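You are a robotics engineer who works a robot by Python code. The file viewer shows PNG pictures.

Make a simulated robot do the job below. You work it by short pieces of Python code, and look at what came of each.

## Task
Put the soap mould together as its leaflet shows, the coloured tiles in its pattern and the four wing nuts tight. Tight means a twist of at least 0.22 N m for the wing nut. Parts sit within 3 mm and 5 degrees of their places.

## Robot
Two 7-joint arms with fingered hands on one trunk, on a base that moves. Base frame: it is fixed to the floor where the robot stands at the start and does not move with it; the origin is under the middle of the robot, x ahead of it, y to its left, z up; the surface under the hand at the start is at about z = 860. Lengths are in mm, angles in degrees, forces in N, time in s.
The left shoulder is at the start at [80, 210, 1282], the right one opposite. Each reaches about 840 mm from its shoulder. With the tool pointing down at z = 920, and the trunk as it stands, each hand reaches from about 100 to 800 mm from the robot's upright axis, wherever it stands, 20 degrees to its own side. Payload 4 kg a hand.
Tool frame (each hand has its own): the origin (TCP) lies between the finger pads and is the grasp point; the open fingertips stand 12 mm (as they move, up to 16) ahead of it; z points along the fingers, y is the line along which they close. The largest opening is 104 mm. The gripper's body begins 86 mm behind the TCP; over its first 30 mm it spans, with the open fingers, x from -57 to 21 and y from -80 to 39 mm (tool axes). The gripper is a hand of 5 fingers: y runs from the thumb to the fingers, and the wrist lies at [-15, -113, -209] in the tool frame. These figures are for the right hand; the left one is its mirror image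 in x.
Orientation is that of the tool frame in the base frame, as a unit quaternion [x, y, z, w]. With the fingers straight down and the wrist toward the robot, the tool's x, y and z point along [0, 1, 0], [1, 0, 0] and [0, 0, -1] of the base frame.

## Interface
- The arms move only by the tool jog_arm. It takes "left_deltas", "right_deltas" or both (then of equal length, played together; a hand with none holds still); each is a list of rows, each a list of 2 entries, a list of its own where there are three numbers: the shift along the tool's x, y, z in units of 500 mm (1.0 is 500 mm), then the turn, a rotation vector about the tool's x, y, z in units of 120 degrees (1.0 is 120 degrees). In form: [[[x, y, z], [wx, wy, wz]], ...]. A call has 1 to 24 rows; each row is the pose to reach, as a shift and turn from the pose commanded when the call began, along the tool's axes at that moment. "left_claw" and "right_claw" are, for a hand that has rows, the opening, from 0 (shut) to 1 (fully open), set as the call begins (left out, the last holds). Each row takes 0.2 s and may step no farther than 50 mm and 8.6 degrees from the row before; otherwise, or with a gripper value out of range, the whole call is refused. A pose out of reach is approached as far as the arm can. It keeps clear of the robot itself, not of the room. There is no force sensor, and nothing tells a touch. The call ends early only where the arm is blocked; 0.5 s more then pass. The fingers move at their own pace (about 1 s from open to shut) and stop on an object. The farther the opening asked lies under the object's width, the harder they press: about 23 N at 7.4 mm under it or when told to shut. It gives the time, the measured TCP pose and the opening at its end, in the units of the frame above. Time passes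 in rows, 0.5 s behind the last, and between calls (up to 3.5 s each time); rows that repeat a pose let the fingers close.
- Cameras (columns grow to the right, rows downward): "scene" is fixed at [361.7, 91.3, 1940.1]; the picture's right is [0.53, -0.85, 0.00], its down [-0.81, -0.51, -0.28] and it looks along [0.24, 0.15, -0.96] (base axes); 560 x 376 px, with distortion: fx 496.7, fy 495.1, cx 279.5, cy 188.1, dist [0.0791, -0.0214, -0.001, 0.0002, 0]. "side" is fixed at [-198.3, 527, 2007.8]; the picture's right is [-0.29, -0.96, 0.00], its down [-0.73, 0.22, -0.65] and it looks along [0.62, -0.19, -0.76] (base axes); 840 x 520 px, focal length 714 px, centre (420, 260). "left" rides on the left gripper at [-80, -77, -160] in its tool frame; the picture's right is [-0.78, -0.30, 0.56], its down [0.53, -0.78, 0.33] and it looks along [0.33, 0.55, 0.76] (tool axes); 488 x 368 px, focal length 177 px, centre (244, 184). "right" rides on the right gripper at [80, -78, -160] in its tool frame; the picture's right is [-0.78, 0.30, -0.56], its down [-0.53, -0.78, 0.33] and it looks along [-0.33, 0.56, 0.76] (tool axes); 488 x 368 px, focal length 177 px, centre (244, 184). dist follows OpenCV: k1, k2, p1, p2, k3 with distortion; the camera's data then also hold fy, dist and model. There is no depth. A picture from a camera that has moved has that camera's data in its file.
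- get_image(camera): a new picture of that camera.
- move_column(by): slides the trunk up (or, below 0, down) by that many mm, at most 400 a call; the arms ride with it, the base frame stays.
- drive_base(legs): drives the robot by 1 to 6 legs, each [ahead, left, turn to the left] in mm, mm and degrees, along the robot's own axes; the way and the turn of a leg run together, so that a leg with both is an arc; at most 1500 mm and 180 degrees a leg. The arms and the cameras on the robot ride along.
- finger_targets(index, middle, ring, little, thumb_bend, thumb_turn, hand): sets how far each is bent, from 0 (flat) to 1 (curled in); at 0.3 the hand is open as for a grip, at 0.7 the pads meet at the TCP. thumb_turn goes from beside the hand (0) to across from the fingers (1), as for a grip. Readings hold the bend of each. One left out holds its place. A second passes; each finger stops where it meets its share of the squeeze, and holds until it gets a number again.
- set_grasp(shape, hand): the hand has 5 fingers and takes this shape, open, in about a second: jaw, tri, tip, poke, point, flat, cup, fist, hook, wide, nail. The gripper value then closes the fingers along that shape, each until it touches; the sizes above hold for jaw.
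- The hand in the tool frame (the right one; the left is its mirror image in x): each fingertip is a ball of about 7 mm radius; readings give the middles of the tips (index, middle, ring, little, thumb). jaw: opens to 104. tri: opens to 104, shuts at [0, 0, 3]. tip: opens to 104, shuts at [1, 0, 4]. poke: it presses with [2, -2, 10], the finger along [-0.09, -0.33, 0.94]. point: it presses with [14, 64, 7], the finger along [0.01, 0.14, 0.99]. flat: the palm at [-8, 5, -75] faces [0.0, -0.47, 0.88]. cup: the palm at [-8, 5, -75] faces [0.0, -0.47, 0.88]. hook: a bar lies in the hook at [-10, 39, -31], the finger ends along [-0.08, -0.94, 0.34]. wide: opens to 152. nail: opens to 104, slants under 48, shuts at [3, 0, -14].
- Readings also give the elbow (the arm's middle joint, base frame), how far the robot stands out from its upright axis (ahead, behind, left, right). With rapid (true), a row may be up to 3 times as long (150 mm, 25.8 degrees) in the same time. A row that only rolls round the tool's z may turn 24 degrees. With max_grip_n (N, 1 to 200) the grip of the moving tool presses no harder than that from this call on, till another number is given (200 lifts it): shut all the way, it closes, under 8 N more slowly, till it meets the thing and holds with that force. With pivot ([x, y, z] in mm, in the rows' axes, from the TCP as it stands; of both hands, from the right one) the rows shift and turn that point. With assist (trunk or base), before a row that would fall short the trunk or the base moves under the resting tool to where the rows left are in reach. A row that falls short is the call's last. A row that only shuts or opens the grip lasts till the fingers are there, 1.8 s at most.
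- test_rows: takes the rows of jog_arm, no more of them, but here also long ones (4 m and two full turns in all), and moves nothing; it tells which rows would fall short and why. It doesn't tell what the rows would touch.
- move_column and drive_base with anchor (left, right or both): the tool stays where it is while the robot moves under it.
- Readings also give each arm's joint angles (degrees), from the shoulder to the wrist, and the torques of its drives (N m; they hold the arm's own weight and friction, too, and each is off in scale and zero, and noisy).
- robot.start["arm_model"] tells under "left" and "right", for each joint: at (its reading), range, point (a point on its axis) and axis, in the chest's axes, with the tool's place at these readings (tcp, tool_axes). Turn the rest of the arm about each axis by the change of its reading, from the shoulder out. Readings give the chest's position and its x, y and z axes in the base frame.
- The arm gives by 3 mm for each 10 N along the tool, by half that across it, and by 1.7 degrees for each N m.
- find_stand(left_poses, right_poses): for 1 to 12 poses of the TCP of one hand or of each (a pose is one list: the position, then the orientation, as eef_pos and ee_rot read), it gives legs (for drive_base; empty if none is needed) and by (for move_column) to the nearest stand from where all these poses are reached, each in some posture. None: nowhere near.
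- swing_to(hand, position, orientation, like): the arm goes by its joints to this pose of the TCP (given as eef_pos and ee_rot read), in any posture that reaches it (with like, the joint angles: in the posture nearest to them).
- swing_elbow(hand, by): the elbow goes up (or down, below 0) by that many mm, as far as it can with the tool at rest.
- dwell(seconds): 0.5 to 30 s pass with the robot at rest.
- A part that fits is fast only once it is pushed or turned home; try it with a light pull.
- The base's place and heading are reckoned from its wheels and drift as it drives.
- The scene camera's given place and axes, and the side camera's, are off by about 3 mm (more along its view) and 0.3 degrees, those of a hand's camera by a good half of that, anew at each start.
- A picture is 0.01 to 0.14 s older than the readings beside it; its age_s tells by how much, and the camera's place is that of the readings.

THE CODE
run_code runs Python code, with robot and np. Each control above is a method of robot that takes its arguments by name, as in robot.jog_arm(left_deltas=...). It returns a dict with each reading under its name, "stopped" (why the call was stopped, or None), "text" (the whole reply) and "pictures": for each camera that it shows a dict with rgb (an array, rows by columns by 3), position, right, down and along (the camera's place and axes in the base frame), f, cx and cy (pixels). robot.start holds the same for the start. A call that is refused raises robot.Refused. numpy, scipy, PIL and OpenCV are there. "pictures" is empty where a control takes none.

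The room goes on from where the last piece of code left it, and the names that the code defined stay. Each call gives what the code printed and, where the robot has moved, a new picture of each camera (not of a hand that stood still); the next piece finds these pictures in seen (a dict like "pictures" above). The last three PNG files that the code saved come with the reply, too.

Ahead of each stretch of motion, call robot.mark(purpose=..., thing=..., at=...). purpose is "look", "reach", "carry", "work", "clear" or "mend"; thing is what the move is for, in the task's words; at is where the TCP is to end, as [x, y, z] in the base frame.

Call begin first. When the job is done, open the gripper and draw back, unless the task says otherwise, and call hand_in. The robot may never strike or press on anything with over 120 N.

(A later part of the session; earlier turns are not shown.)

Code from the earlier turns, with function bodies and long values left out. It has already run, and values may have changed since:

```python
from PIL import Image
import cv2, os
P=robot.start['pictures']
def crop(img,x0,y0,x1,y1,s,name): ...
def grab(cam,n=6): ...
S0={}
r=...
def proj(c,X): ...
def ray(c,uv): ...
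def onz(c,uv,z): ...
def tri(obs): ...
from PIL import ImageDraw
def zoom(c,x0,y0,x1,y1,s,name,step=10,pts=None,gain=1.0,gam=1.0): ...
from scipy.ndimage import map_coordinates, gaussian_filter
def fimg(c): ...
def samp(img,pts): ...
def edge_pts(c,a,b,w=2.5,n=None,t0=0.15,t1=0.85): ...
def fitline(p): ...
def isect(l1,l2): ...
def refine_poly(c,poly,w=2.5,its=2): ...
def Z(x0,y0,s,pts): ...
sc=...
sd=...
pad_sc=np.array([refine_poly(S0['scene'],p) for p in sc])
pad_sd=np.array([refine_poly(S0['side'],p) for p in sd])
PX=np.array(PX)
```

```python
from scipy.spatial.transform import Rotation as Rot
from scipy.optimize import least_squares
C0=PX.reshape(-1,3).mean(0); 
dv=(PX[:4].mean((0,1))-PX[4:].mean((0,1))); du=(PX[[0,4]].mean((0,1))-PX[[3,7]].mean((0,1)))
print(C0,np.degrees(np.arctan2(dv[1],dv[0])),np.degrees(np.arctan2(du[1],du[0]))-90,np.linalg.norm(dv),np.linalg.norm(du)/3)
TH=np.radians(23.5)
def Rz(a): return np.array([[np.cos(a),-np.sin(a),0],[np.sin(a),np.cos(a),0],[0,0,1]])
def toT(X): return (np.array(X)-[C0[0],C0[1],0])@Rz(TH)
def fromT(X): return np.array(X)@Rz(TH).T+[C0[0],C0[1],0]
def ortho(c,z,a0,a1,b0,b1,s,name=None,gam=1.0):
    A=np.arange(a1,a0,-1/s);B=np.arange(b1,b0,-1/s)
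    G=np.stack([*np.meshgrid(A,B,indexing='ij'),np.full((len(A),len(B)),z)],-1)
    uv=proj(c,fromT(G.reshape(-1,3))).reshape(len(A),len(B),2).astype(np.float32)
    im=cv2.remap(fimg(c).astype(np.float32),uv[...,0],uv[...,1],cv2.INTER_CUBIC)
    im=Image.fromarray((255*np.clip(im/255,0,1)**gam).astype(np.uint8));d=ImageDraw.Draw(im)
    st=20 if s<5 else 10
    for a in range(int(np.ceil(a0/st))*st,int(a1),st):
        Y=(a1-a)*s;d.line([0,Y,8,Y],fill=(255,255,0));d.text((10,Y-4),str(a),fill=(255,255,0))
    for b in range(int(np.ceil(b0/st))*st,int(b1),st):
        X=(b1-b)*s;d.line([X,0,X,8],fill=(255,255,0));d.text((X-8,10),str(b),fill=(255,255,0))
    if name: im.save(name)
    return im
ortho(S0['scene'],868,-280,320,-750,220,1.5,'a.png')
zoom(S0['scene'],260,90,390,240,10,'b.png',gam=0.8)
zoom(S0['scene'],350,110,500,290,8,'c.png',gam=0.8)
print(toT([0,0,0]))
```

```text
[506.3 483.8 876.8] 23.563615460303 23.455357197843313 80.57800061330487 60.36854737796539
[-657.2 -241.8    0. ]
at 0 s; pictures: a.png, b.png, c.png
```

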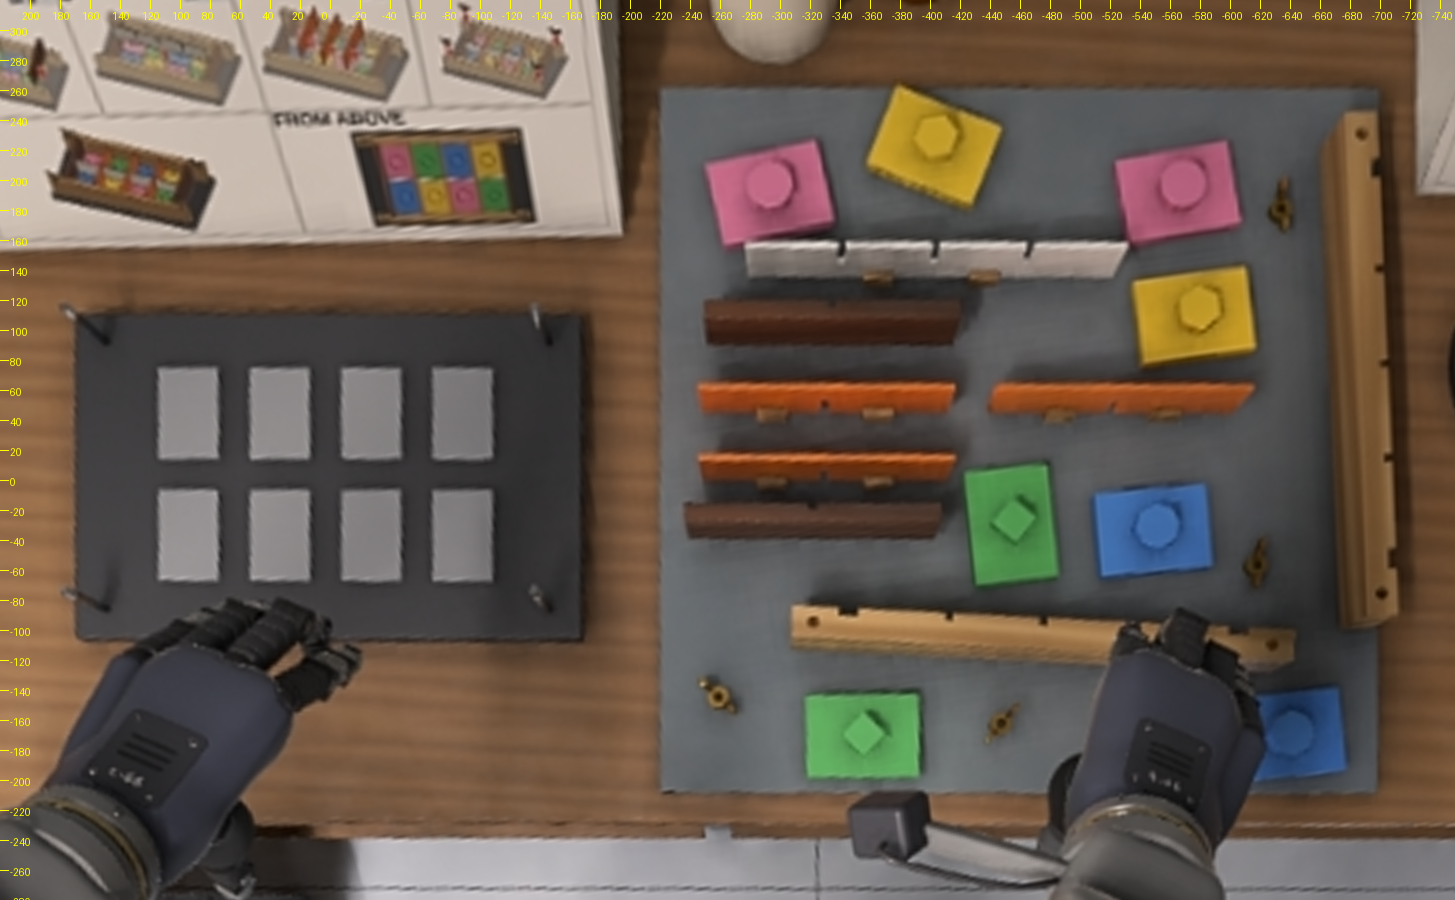

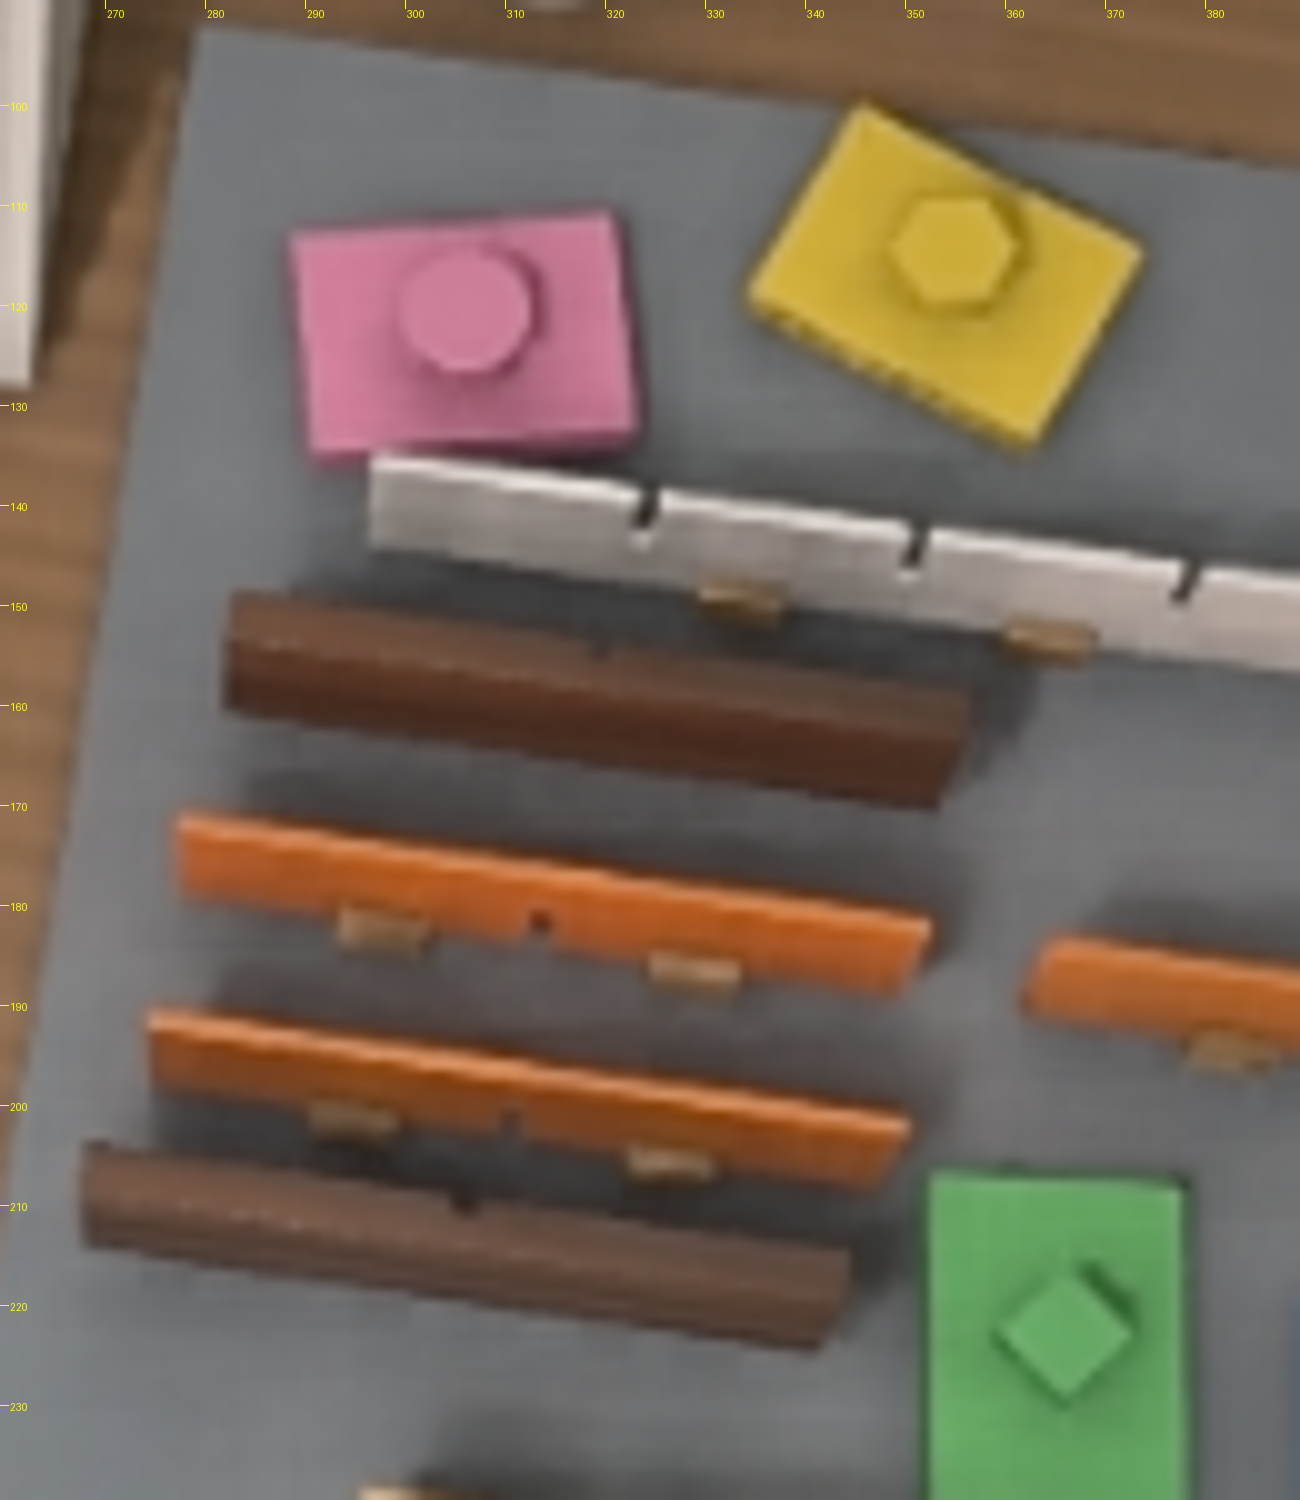

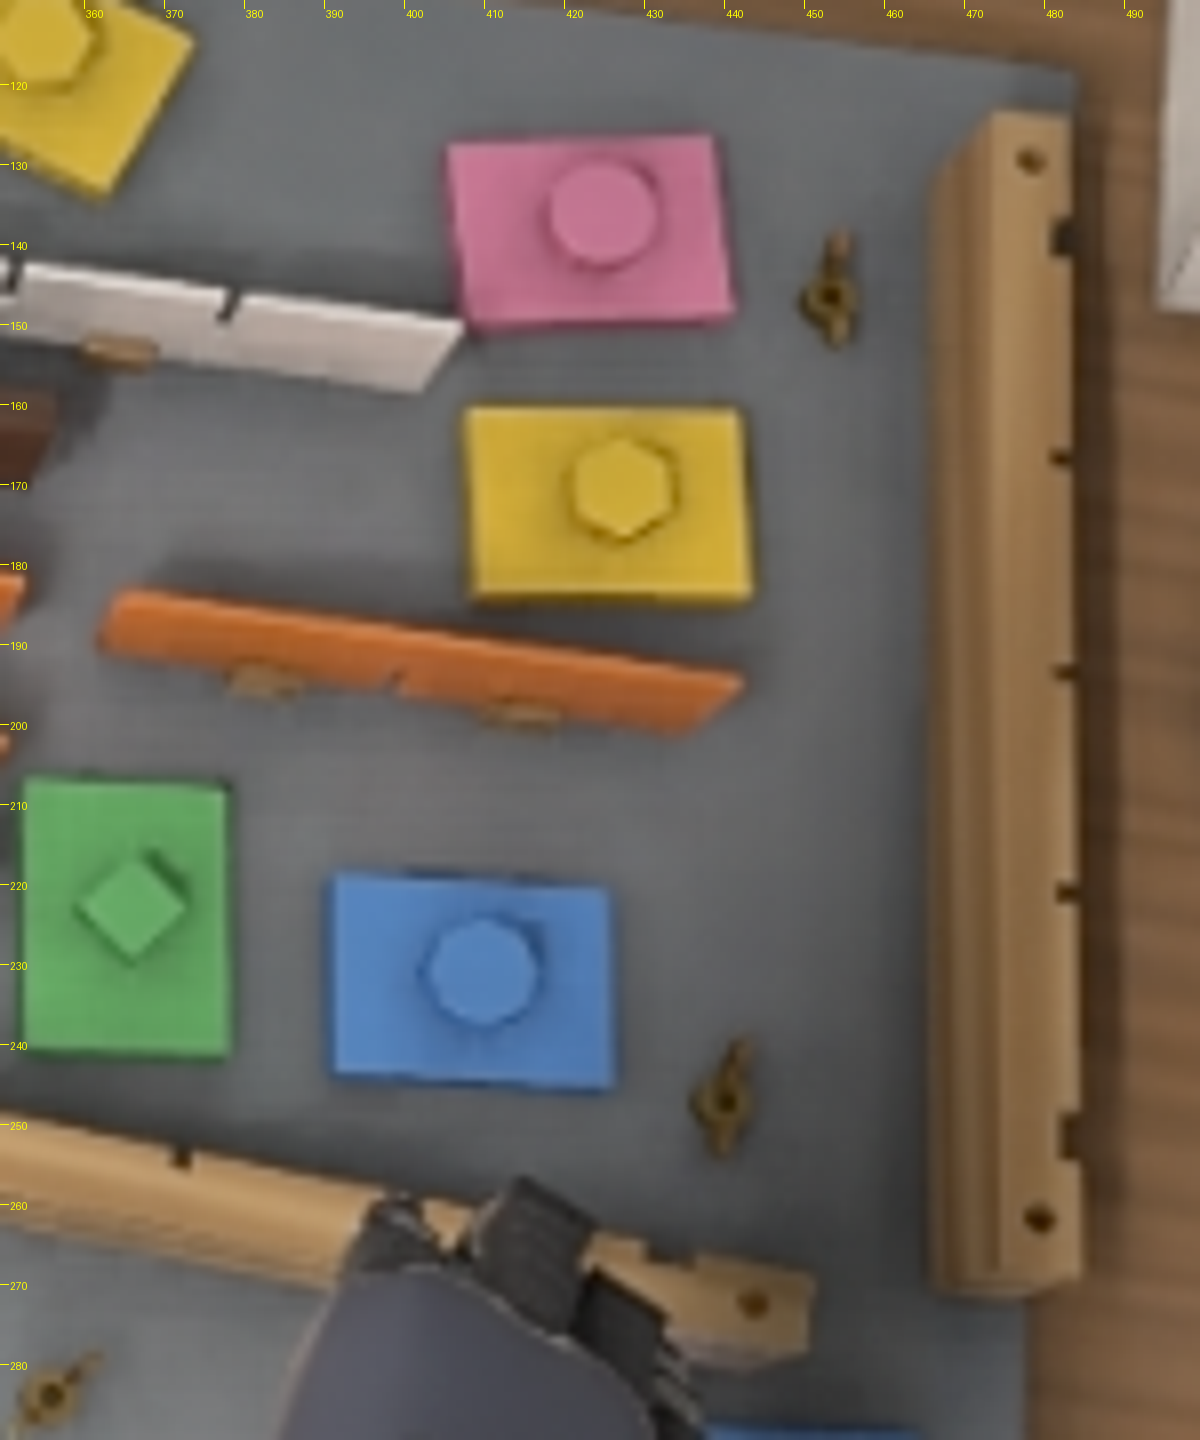

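```python
s0,sd0,L0,R0=S0['scene'],S0['side'],S0['left'],S0['right']
zb=lambda p:Z(260,90,10,p);zc=lambda p:Z(350,110,8,p);zs=lambda p:Z(340,135,4.5,p);zr=lambda p:Z(0,30,5,p);zl=lambda p:Z(200,0,5,p);za=lambda p:Z(240,80,5,p)
feats={
'white TL':[(s0,zb([370,462])),(sd0,zs([273,508])),(R0,zr([579,257])),(L0,zl([322,595]))],
'white TR':[(s0,zc([466,325])),(sd0,zs([659,263])),(R0,zr([1067,452])),(L0,zl([545,290]))],
'white BL':[(s0,zb([370,545])),(sd0,zs([275,574]))],
'white BR':[(s0,zc([421,392])),(sd0,zs([657,324])),(R0,zr([1036,496])),(L0,zl([565,345]))],
'or1 TL':[(s0,zb([177,820])),(sd0,zs([347,657])),(R0,zr([435,376])),(L0,zl([386,672]))],
'or1 TR':[(s0,zb([932,925])),(sd0,zs([625,478])),(R0,zr([862,513])),(L0,zl([553,450]))],
'or1 BR':[(s0,zb([900,993])),(sd0,zs([622,536])),(R0,zr([845,559]))],
'or2 TR':[(s0,zb([912,1127])),(sd0,zs([693,534])),(R0,zr([852,587])),(L0,zl([616,462]))],
'or3 TL':[(s0,zc([117,594])),(sd0,zs([661,447])),(R0,zr([914,530])),(L0,zl([578,412]))],
'or3 TR':[(s0,zc([745,683])),(sd0,zs([911,286])),(R0,zr([1185,614])),(L0,zl([755,177]))],
'or3 BR':[(s0,zc([686,736])),(sd0,zs([905,343])),(R0,zr([1145,651])),(L0,zl([764,245]))],
'wA holeR':[(s0,zc([754,1303])),(sd0,zs([1190,463])),(R0,zr([1212,877])),(L0,zl([1108,137]))],
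'wA holeL':[(s0,za([310,822])),(R0,zr([569,753])),(L0,zl([683,645]))],
'wB holeF':[(s0,zc([1031,160])),(sd0,zs([772,56])),(L0,zl([594,97]))],
'wB holeN':[(s0,zc([1040,1218])),(sd0,zs([1233,354])),(R0,zr([1303,838]))],
'mat NL':[(s0,za([38,1050])),(sd0,zs([707,1143])),(R0,zr([108,1047])),(L0,zl([765,942]))],
'mat FL':[(s0,zb([198,27])),(R0,zr([497,102])),(L0,zl([213,648]))],
'mat NR':[(s0,za([1185,1229])),(sd0,zs([1437,563]))],
'nut1':[(s0,za([148,914])),(R0,zr([331,867]))],
'nut2':[(s0,za([581,1022])),(R0,zr([863,955])),(sd0,zs([1005,770]))],
'nut3':[(s0,zc([727,1100])),(sd0,zs([1081,452]))],
'nut4':[(s0,zc([831,296])),(sd0,zs([753,179]))],
'e1 TLfar':[(s0,zb([232,592])),(sd0,zs([279,579])),(R0,zr([485,284]))],
'e1 TRfar':[(s0,zb([972,692])),(sd0,zs([553,405])),(L0,zl([490,430]))],
'e1 BRnear':[(s0,zb([938,809])),(sd0,zs([563,484]))],
'e1 BLnear':[(s0,zb([224,710])),(sd0,zs([296,661]))],
'e2 BRnear':[(s0,zb([820,1352])),(sd0,zs([738,660])),(R0,zr([803,694])),(L0,zl([684,540]))],
'e2 TLfar':[(s0,zb([85,1142])),(R0,zr([343,522]))],
'green2 knob':[(s0,za([366,1006])),(sd0,zs([878,871])),(R0,zr([631,951])),(L0,zl([867,660]))],
'green1 knob':[(s0,zc([132,908])),(sd0,zs([806,557])),(R0,zr([914,692])),(L0,zl([727,440]))],
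'pink1 knob':[(s0,zb([465,312])),(sd0,zs([232,461]))],
}
for k,o in feats.items():
    X,e=tri(o);print(k,toT(X),*e)
```

```text
white TL [ 136.4 -278.1  911.2] [0.4 0.9] [ 0.2 -0.5] [ 0.6 -1.8] [0.3 1.2]
white TR [ 138.  -524.4  910. ] [0.3 1. ] [ 0.6 -0.5] [ 0.5 -1.2] [-0.1  1.4]
white BL [ 138.2 -278.7  861.4] [0.  0.1] [-0.1 -0.1]
white BR [ 132.9 -522.2  869.9] [0.3 0.9] [0.6 0.6] [ 0.7 -1.4] [-0.2  1. ]
or1 TL [  46.8 -247.6  911.5] [0.2 0.9] [ 0.6 -0.2] [ 1.  -2.2] [0.2 1.3]
or1 TR [  46.  -413.5  911.4] [0.5 1.4] [ 0.3 -0.7] [ 0.4 -1.6] [-0.   1.4]
or1 BR [  45.3 -413.8  866. ] [0.9 0.8] [-0.   0.9] [-0.2 -1.2]
or2 TR [   0.8 -413.4  912.1] [0.3 1.1] [ 0.5 -0.8] [ 0.3 -1.4] [0.1 1.4]
or3 TL [  45.7 -438.3  913.6] [0.7 1.1] [ 1.2 -0.2] [ 0.2 -2.1] [-0.1  1.6]
or3 TR [  45.  -603.6  914.1] [0.2 1.1] [ 0.7 -0.7] [ 0.2 -1. ] [-0.3  1.4]
or3 BR [  39.8 -599.9  875.4] [0.1 1.2] [0.3 1.2] [ 1.  -1.7] [-0.   0.8]
wA holeR [-121.2 -612.   920.2] [-0.2  1.6] [ 1.  -0.7] [-0.1 -1.8] [-0.   1.2]
wA holeL [-107.1 -322.   918.3] [0.3 2. ] [ 0.5 -2.7] [0.2 0.7]
wB holeF [ 204.2 -668.1  920.9] [-0.2  0.6] [ 0.7 -1.2] [-0.5  1. ]
wB holeN [ -86.3 -685.5  911.5] [0.4 1.3] [0.5 0.5] [-0.2 -1.3]
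mat NL [-211.  -221.   863.8] [-0.1  1.9] [ 0.8 -0.7] [ 1.4 -3.3] [-0.1  1.1]
mat FL [ 258.5 -221.1  865.6] [0.3 1.4] [ 1.4 -0.9] [-0.4  0.8]
mat NR [-206.9 -703.6  854.6] [0.2 0.5] [-0.4 -0.1]
nut1 [-144.3 -255.4  846.5] [-1.   1.4] [ 1.8 -1.5]
nut2 [-166.3 -446.5  871.3] [-0.1  2. ] [ 0.2 -2.4] [0.5 0.5]
nut3 [ -56.8 -618.9  867.6] [0.2 0.6] [-0.5 -0.2]
nut4 [ 180.1 -633.7  869.5] [0.1 0.3] [-0.2 -0.1]
e1 TLfar [ 101.8 -251.5  908.7] [0.1 1. ] [-0.5  0.8] [ 0.8 -1.2]
e1 TRfar [  98.8 -416.1  916.8] [0.6 1.3] [ 0.1 -1.1] [-0.8  0.9]
e1 BRnear [  90.  -415.8  867. ] [0.2 0.6] [-0.5 -0.3]
e1 BLnear [  91.3 -251.6  863.6] [0.1 0.5] [-0.5 -0.3]
e2 BRnear [ -41.8 -404.   870.4] [0.5 1.3] [ 0.2 -1.2] [ 0.1 -1.2] [0.  1.3]
e2 TLfar [ -22.9 -235.3  892.6] [-1.   0.6] [ 1.6 -0.3]
green2 knob [-174.8 -355.   891.8] [-0.   1.7] [ 1.1 -0.6] [ 0.3 -2.8] [0.  1.2]
green1 knob [ -36.5 -452.6  894.5] [0.2 1.5] [1.2 0.8] [ 0.6 -2.1] [-0.6  0.9]
pink1 knob [ 187.  -293.1  889.1] [0.1 0.2] [-0.2 -0.2]
at 0 s; pictures: none, as the robot has not moved
```

```python
lib=r'''
import numpy as np, cv2
from scipy.spatial.transform import Rotation as Rot
from scipy.optimize import least_squares
from scipy.sparse import lil_matrix
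PAR={};SIG={};MU={}
def par(n,v,s=None):
    PAR[n]=float(v);MU[n]=float(v);SIG[n]=s
def corr(c,P=None):
    P=P or PAR;n=c['name']
    R=np.stack([c['right'],c['down'],c['along']],1);U,_,Vt=np.linalg.svd(R);R=U@Vt
    w=np.radians([P[n+'.w%d'%i] for i in range(3)]);t=np.array([P[n+'.t%d'%i] for i in range(3)])
    p=c['position']+R@t;R=R@Rot.from_rotvec(w).as_matrix()
    if 'vid' in c and c['vid']+'.w0' in P:
        n2=c['vid'];w=np.radians([P[n2+'.w%d'%i] for i in range(3)]);t=np.array([P[n2+'.t%d'%i] for i in range(3)])
        p=p+R@t;R=R@Rot.from_rotvec(w).as_matrix()
    q=dict(c);q['position']=p;q['right'],q['down'],q['along']=R.T
    if n!='scene': q['cx']=c['cx']-0.5;q['cy']=c['cy']-0.5
    return q
def rect(l,w): return np.array([[l/2,w/2],[-l/2,w/2],[-l/2,-w/2],[l/2,-w/2]])
def ngon(n,r,ph=0): 
    t=np.radians(ph)+np.arange(n)*2*np.pi/n;return np.stack([r*np.cos(t),r*np.sin(t)],1)
def prism(poly,z0,z1,a,b,yaw):
    R=Rz(np.radians(yaw));n=len(poly)
    V=np.vstack([np.c_[poly,np.full(n,z0)],np.c_[poly,np.full(n,z1)]])@R.T+[a,b,0]
    return fromT(V)
def faces(V):
    n=len(V)//2;cen=V.mean(0);F=[]
    for idx in [list(range(n)),list(range(n,2*n))]+[[i,(i+1)%n,n+(i+1)%n,n+i] for i in range(n)]:
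        p=V[idx];N=np.cross(p[1]-p[0],p[-1]-p[0]);N/=np.linalg.norm(N)+1e-12
        if N@(p.mean(0)-cen)<0:N=-N
        F.append((N,N@p[0]))
    return F
def edges(V):
    n=len(V)//2;E=[]
    for i in range(n):
        j=(i+1)%n
        E+= [(i,j,0,2+i),(n+i,n+j,1,2+i),(j,n+j,2+i,2+j)]
    return E
def blocked(X,C,F,m=0.0):
    D=C-X;t0=np.full(len(X),0.002);t1=np.ones(len(X));ok=np.ones(len(X),bool)
    for N,d in F:
        den=D@N;num=d+m-X@N
        with np.errstate(divide='ignore',invalid='ignore'): t=num/den
        t1=np.where(den>0,np.minimum(t1,t),t1);t0=np.where(den<0,np.maximum(t0,t),t0)
    return t0<t1
OBJ={}
def measure(c,names,w=2.5,occ=None,gmin=14,step=1.5):
    cc=corr(c);img=fimg(c);H,W=img.shape[:2];out=[]
    occ=occ if occ is not None else names
    FF={n:faces(OBJ[n]['f'](PAR)) for n in set(occ)|set(names)}
    for n in names:
        o=OBJ[n];V=o['f'](PAR);F=FF[n];C=cc['position']
        if ((V-C)@cc['along']).min()<20: continue
        fr=[N@C-d>0 for N,d in F]
        for (i,j,f1,f2) in edges(V):
            mode=o.get('mode','sil')
            if mode=='top':
                if f1!=1: continue
            elif mode=='far':
                if f1!=1 or fr[f2]: continue
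            elif fr[f1]==fr[f2]: continue
            if o.get('nobottom') and f1==0: continue
            a,b=proj(cc,V[[i,j]]);L=np.linalg.norm(b-a);mg=o.get('mg',2.0)
            if L<2*mg+0.5: continue
            k=int(min(25,max(1,(L-2*mg)/step)));ts=np.linspace(mg/L,1-mg/L,k) if k>1 else np.array([0.5])
            X=V[i]+ts[:,None]*(V[j]-V[i]);ok=np.ones(k,bool)
            for m in occ:
                if m!=n and OBJ[m].get('solid',True) and m!=o.get('on'): ok&=~blocked(X+[0,0,0.5],C,FF[m],3.0)
            uv=proj(cc,X);ok&=(uv[:,0]>4)&(uv[:,0]<W-5)&(uv[:,1]>4)&(uv[:,1]<H-5)
            if 'mask' in c:
                ui=np.clip(np.round(uv).astype(int),0,[W-1,H-1]);ok&=~c['mask'][ui[:,1],ui[:,0]]
            if not ok.any(): continue
            ts=ts[ok];uv=uv[ok];d=(b-a)/L;nn=np.array([-d[1],d[0]])
            if nn@(proj(cc,V.mean(0))[0]-uv[0])>0: nn=-nn
            ss=np.arange(-w-1,w+1.01,0.1);S=samp(img,uv[:,None]+ss[None,:,None]*nn)
            if o.get('chroma'):
                S=(S-S.mean(-1,keepdims=True))
            g=np.linalg.norm(S[:,10:]-S[:,:-10],axis=2);sm=ss[5:-5]
            for q in range(len(ts)):
                gg=g[q]*np.exp(-0.5*(sm/(1.2*w))**2);m=int(gg.argmax())
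                if g[q,m]<o.get('gmin',gmin) or m<3 or m>len(sm)-4: continue
                lo=m;hi=m;th=0.55*g[q,m]
                while lo>0 and g[q,lo-1]>th: lo-=1
                while hi<len(sm)-1 and g[q,hi+1]>th: hi+=1
                if hi-lo>32: continue
                ww=g[q,lo:hi+1]-th;s=(ww*sm[lo:hi+1]).sum()/ww.sum()
                out.append((n,i,j,ts[q],*(uv[q]+s*nn),*nn,min(1,np.sqrt(5/k))))
    return out
def pack(M):
    G={}
    for m in M:G.setdefault(m[0],[]).append(m[1:])
    return {k:np.array(v) for k,v in G.items()}
def resid(c,G,P,VV=None):
    cc=corr(c,P);r=[]
    for n,A in G.items():
        V=VV[n] if VV else OBJ[n]['f'](P);i=A[:,0].astype(int);j=A[:,1].astype(int)
        X=V[i]+A[:,2:3]*(V[j]-V[i]);r.append(((proj(cc,X)-A[:,3:5])*A[:,5:7]).sum(1)*A[:,7])
    return np.concatenate(r) if r else np.zeros(0)
def solve(GS,free,sig=0.3,its=6,extra=None):
    names=set(n for c,G in GS for n in G)
    def f(x):
        P=dict(PAR);P.update(zip(free,x));VV={n:OBJ[n]['f'](P) for n in names}
        r=np.concatenate([resid(c,G,P,VV) for c,G in GS])/sig
        pr=[(P[k]-MU[k])/(SIG[k] or 100) for k in free]
        if extra: pr=pr+list(extra(P))
        return r,np.array(pr)
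    x=np.array([PAR[k] for k in free])
    r,p=f(x);J=np.zeros((len(r)+len(p),len(x)))
    for i in range(len(x)):
        y=x.copy();y[i]+=0.01;r2,p2=f(y);J[:,i]=np.r_[r2-r,p2-p]/0.01
    for it in range(its):
        r,p=f(x);sc=max(1.0,1.5*np.median(np.abs(r)))
        W=np.r_[1/(1+(r/sc/1.5)**2),np.ones(len(p))]
        A=J.T@(J*W[:,None]);x=x-np.linalg.solve(A,J.T@(W*np.r_[r,p]))
    PAR.update(zip(free,map(float,x)));r,p=f(x)
    return dict(zip(free,np.sqrt(np.diag(np.linalg.inv(A))))),np.median(np.abs(r))*sig,len(r)
def fit(views,free,ws=(3,2,1.5),extra=None,verb=True):
    for w in ws:
        GS=[(v[0],pack(measure(v[0],v[1],w,occ=v[2] if len(v)>2 else None))) for v in views]
        sd,med,n=solve(GS,free,extra=extra)
    if verb: print('median px',round(med,3),'n',n,[(c['name'],sum(len(a) for a in G.values())) for c,G in GS])
    return sd,GS
def show(c,names,box,s,name,G=None,gam=0.8,pts=None):
    x0,y0,x1,y1=box;x0=max(0,int(x0));y0=max(0,int(y0));x1=int(x1);y1=int(y1)
    zoom(c,x0,y0,x1,y1,s,name,gam=gam,pts=pts);im=Image.open(name);d=ImageDraw.Draw(im);cc=corr(c)
    T=lambda p:tuple((p-[x0,y0]+0.5)*s)
    for n in names:
        V=OBJ[n]['f'](PAR)
        if ((V-cc['position'])@cc['along']).min()<20: continue
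        F=faces(V);fr=[N@cc['position']-dd>0 for N,dd in F];uv=proj(cc,V)
        for i,j,f1,f2 in edges(V):
            if fr[f1] or fr[f2]: d.line([T(uv[i]),T(uv[j])],fill=(0,255,255))
    if G:
        for A in G.values():
            for p in A[:,3:5]:
                X,Y=T(p);d.ellipse([X-1,Y-1,X+1,Y+1],fill=(255,0,0))
    im.save(name)
def keys(*pre): return [k for k in PAR if any(k.startswith(p) for p in pre)]
def pr(sd): print('  '.join('%s=%.2f(%.2f)'%(k,PAR[k],s) for k,s in sd.items()))
'''
exec(lib)
for n,(st,sw) in dict(scene=(3,0.3),side=(3,0.3),left=(1.7,0.18),right=(1.7,0.18)).items():
    S0[n]['name']=n
    for i in range(3): par(n+'.t%d'%i,0,st*(1.5 if i==2 else 1));par(n+'.w%d'%i,0,sw)
par('z.mat',862);par('m.a',0);par('m.b',0);par('m.yaw',0);par('m.pa',80.5);par('m.pb',60.4);par('m.padl',60);par('m.padw',40);par('m.padz',877);par('m.z',872);par('m.L',338);par('m.W',216)
def mpos(P,a,b):
    v=Rz(np.radians(P['m.yaw']))@[a,b,0];return P['m.a']+v[0],P['m.b']+v[1],P['m.yaw']
for i in range(8):
    OBJ['pad%d'%i]=dict(f=lambda P,i=i:prism(rect(P['m.padl'],P['m.padw']),P['m.padz']-3,P['m.padz'],*mpos(P,(0.5-i//4)*P['m.pa'],(1.5-i%4)*P['m.pb'])),mode='top',solid=False)
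OBJ['base']=dict(f=lambda P:prism(rect(P['m.W'],P['m.L']),P['z.mat']-1,P['m.z'],*mpos(P,0,0)),mode='far',solid=False)
par('mat.a',24);par('mat.b',-461);par('mat.yaw',0);par('mat.l',470);par('mat.w',480)
OBJ['mat']=dict(f=lambda P:prism(rect(P['mat.l'],P['mat.w']),P['z.mat']-1,P['z.mat'],P['mat.a'],P['mat.b'],P['mat.yaw']),mode='top',solid=False,chroma=True,gmin=6)
par('tile.l',76);par('tile.w',56);par('tile.h',9)
tiles=dict(pink1=(192,-293.5,-79),yel1=(222.7,-403,69),pink2=(192.7,-566,-80),yel2=(110,-576,-82.5),grn1=(-29.5,-454,5),blu1=(-33.7,-548.7,-85),grn2=(-170,-355.7,-89),blu2=(-170,-637,-84.5))
for n,(a,b,y) in tiles.items():
    par(n+'.a',a-1.5);par(n+'.b',b);par(n+'.yaw',y)
    OBJ[n]=dict(f=lambda P,n=n:prism(rect(P['tile.l'],P['tile.w']),P['z.mat'],P['z.mat']+P['tile.h'],P[n+'.a'],P[n+'.b'],P[n+'.yaw']),chroma=True)
par('or.l',166);par('or.t',3,0.3);par('or.h',49);par('wh.l',246);par('wh.h',49);par('end.l',166);par('end.t',12);par('end.h',50);par('wall.l',320);par('wall.t',22);par('wall.h',50)
for n,(a,b,y,k) in dict(or1=(46,-330.5,90,'or'),or2=(0.5,-330.5,90,'or'),or3=(45,-521,90,'or'),wh=(137,-401,90,'wh'),e1=(96,-334,90,'end'),e2=(-35,-321,90,'end'),wA=(-114,-467,87.2,'wall'),wB=(59,-677,3.3,'wall')).items():
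    par(n+'.a',a);par(n+'.b',b);par(n+'.yaw',y)
    OBJ[n]=dict(f=lambda P,n=n,k=k:prism(rect(P[k+'.l'],P[('or' if k=='wh' else k)+'.t']),P['z.mat'],P['z.mat']+P[k+'.h'],P[n+'.a'],P[n+'.b'],P[n+'.yaw']),chroma=(k in('or','wall')))
def polymask(c,polys):
    m=np.zeros(c['rgb'].shape[:2],np.uint8)
    for p in polys: cv2.fillPoly(m,[np.array(p,np.int32)],1)
    c['mask']=m>0
polymask(s0,[[(0,290),(90,218),(125,208),(150,210),(168,235),(140,260),(120,376),(0,376)],[(393,255),(420,253),(442,285),(442,376),(300,340),(300,298),(365,298),(378,290)]])
polymask(sd0,[[(394,300),(410,281),(450,279),(555,283),(557,312),(508,320),(495,352),(480,356),(470,420),(470,520),(370,520),(425,345)],[(586,180),(610,165),(730,140),(730,330),(670,330),(670,215),(638,215),(638,254),(618,254),(614,203),(586,204)]])
polymask(R0,[[(241,170),(275,145),(488,230),(488,368),(200,368),(205,270),(250,228),(265,200)]])
polymask(L0,[[(0,200),(180,143),(245,165),(245,185),(220,205),(280,270),(270,290),(0,368)]])
ALL=list(OBJ)
views=[(S0[c],ALL) for c in S0]
import time;t=time.time()
sd_,GS=fit(views,list(PAR),ws=(4,3,2,1.5));pr(sd_);print(time.time()-t)
show(s0,ALL,(240,80,500,335),5,'a.png',GS[0][1]);show(sd0,ALL,(340,135,670,395),4.5,'b.png',GS[1][1]);show(R0,ALL,(0,30,290,260),5,'c.png',GS[3][1])
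```

```text
median px 0.065 n 3711 [('scene', 1243), ('side', 1106), ('left', 755), ('right', 607)]
scene.t0=1.09(1.64)  scene.w0=-0.25(0.11)  scene.t1=1.83(1.89)  scene.w1=-0.03(0.08)  scene.t2=-1.20(2.33)  scene.w2=-0.03(0.10)  side.t0=1.62(1.89)  side.w0=0.04(0.06)  side.t1=-1.10(1.57)  side.w1=0.10(0.08)  side.t2=1.38(3.44)  side.w2=0.08(0.09)  left.t0=1.76(1.19)  left.w0=0.14(0.08)  left.t1=2.35(1.20)  left.w1=-0.01(0.07)  left.t2=-0.02(1.56)  left.w2=-0.02(0.08)  right.t0=0.62(1.23)  right.w0=-0.04(0.09)  right.t1=-3.22(1.21)  right.w1=-0.06(0.08)  right.t2=-0.77(1.78)  right.w2=0.08(0.09)  z.mat=871.28(2.83)  m.a=-7.55(1.97)  m.b=-3.04(1.50)  m.yaw=-0.03(0.11)  m.pa=79.84(0.35)  m.pb=59.94(0.25)  m.padl=59.97(0.27)  m.padw=39.59(0.18)  m.padz=884.55(2.76)  m.z=875.52(3.04)  m.L=336.75(1.69)  m.W=220.21(1.77)  mat.a=17.79(2.12)  mat.b=-459.68(1.84)  mat.yaw=-0.04(0.11)  mat.l=469.53(2.00)  mat.w=477.71(2.02)  tile.l=74.03(0.34)  tile.w=53.98(0.27)  tile.h=8.87(0.30)  pink1.a=179.92(2.63)  pink1.b=-294.70(1.60)  pink1.yaw=-77.37(0.45)  yel1.a=210.67(2.76)  yel1.b=-402.79(1.83)  yel1.yaw=68.55(0.44)  pink2.a=180.76(2.71)  pink2.b=-563.87(2.25)  pink2.yaw=-79.72(0.44)  yel2.a=99.74(2.42)  yel2.b=-574.70(2.22)  yel2.yaw=-82.58(0.41)  grn1.a=-38.26(1.91)  grn1.b=-454.11(1.77)  grn1.yaw=6.01(0.35)  blu1.a=-41.78(1.95)  blu1.b=-547.75(2.05)  blu1.yaw=-84.77(0.34)  grn2.a=-177.86(1.53)  grn2.b=-355.90(1.45)  grn2.yaw=-89.46(0.28)  blu2.a=-177.07(1.71)  blu2.b=-635.41(2.32)  blu2.yaw=-84.33(0.36)  or.l=162.88(0.73)  or.t=3.58(0.22)  or.h=46.87(0.49)  wh.l=242.27(1.09)  wh.h=47.74(0.53)  end.l=162.57(0.72)  end.t=11.93(0.32)  end.h=47.84(0.55)  wall.l=316.06(81.46)  wall.t=19.79(0.53)  wall.h=48.49(0.90)  or1.a=39.90(2.11)  or1.b=-330.71(1.53)  or1.yaw=90.02(0.19)  or2.a=-4.75(1.96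)  or2.b=-330.73(1.50)  or2.yaw=89.97(0.21)  or3.a=39.63(2.18)  or3.b=-520.45(2.01)  or3.yaw=89.95(0.16)  wh.a=129.00(2.44)  wh.b=-400.32(1.75)  wh.yaw=89.88(0.15)  e1.a=87.92(2.27)  e1.b=-334.22(1.57)  e1.yaw=90.00(0.19)  e2.a=-40.70(1.85)  e2.b=-322.07(1.46)  e2.yaw=90.11(0.19)  wA.a=-117.25(2.66)  wA.b=-466.43(40.70)  wA.yaw=87.11(0.17)  wB.a=55.05(40.75)  wB.b=-676.01(3.54)  wB.yaw=2.48(0.62)
11.38540005683899
at 0 s; pictures: a.png, b.png, c.png
```

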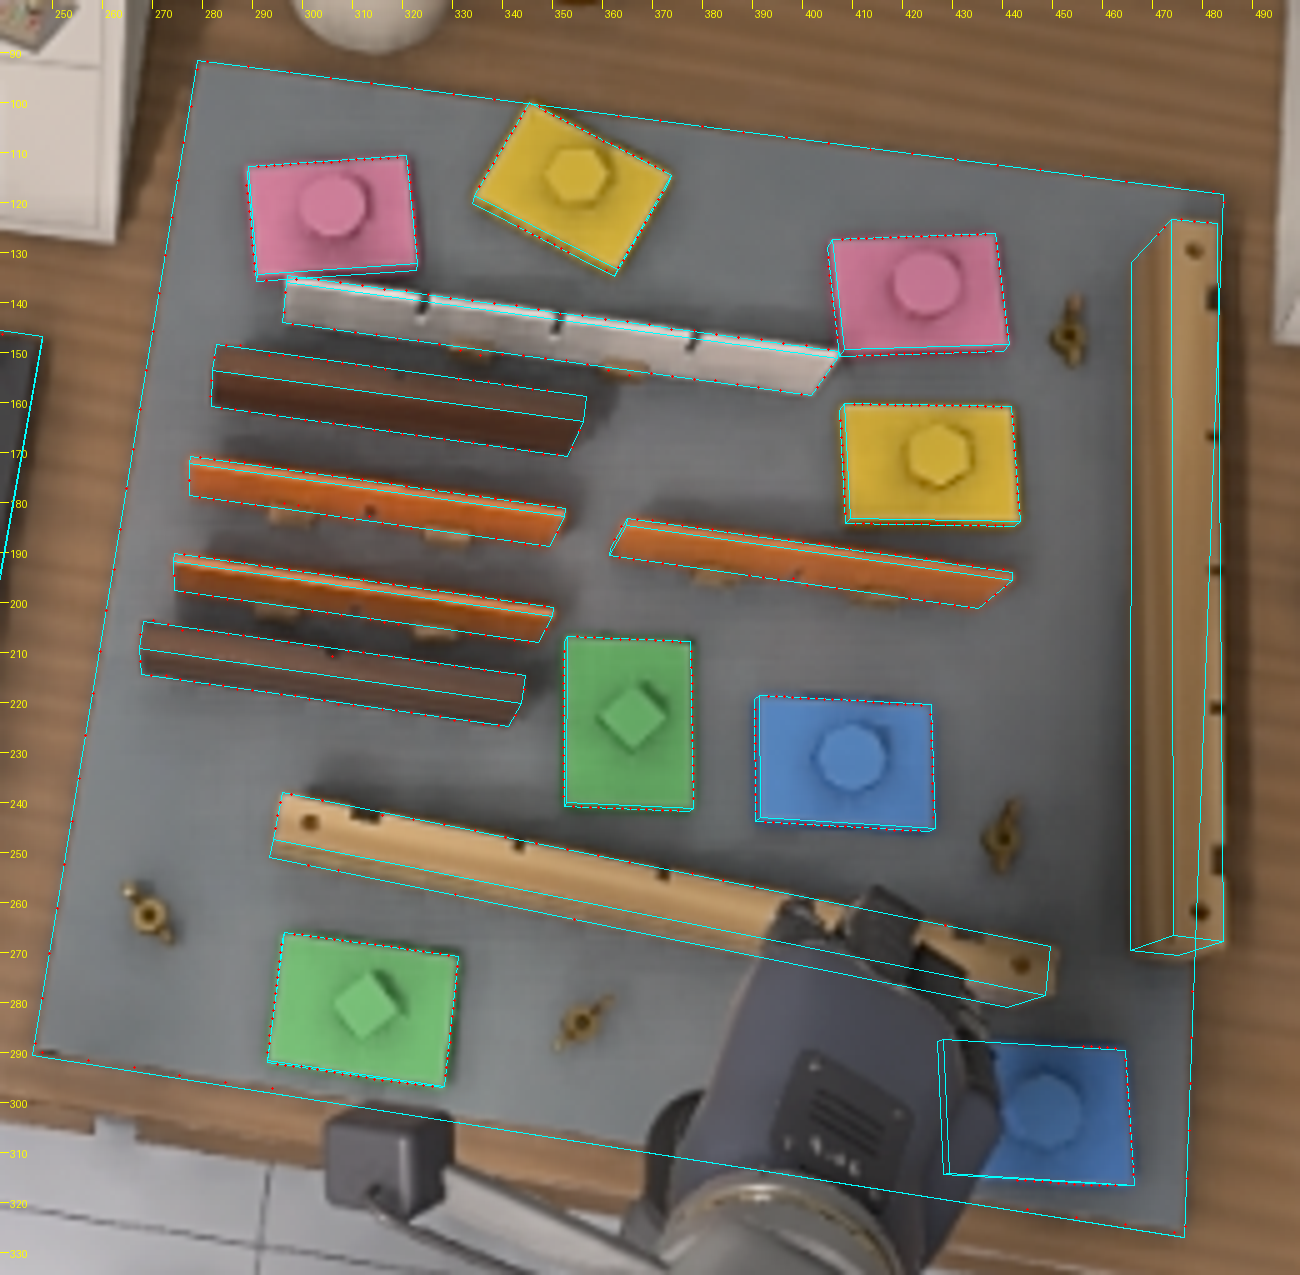

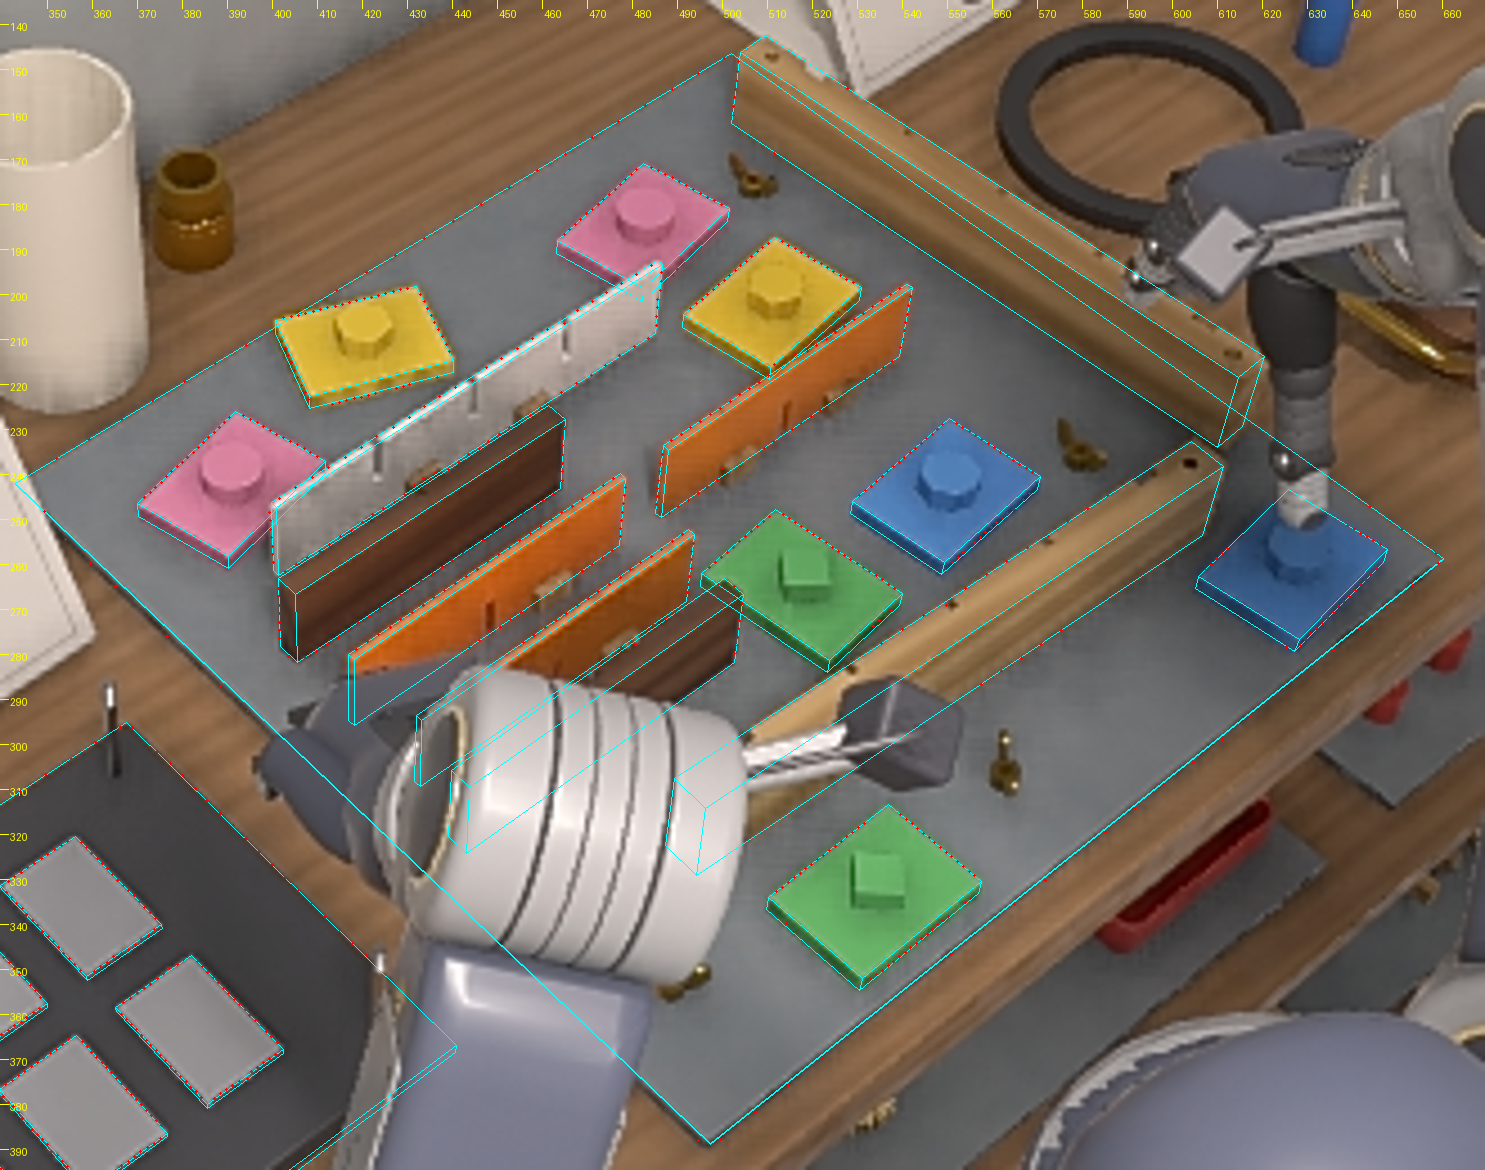

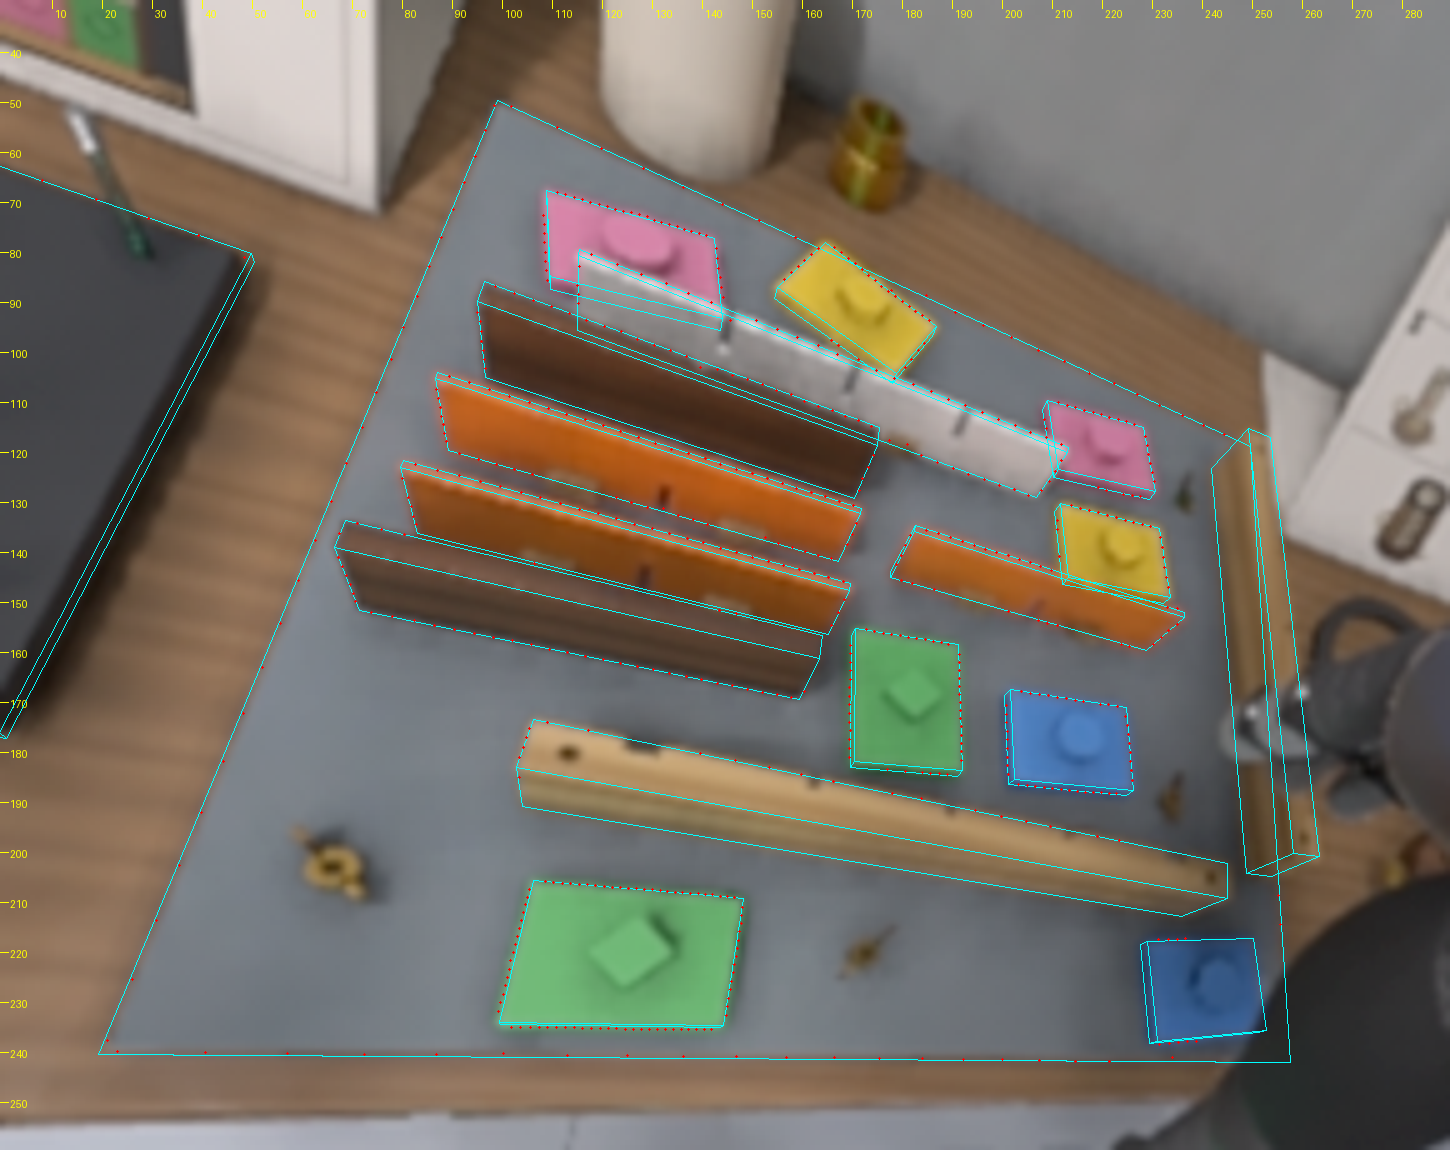

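```python
zoom(R0,0,230,250,368,5,'a.png',gam=0.7);zoom(L0,280,120,488,368,5,'b.png',gam=0.7);zoom(s0,60,270,400,376,4,'c.png',gam=0.7)
print(robot.find_stand(left_poses=[[*fromT([0,0,900]),0.707,0.707,0,0]]))
```

```text
{'stopped': None, 'text': 'legs: []\nby: 0.0', 'legs': [], 'by': 0.0, 'pictures': {}}
at 0 s; pictures: scene, side, a.png, b.png, c.png
```

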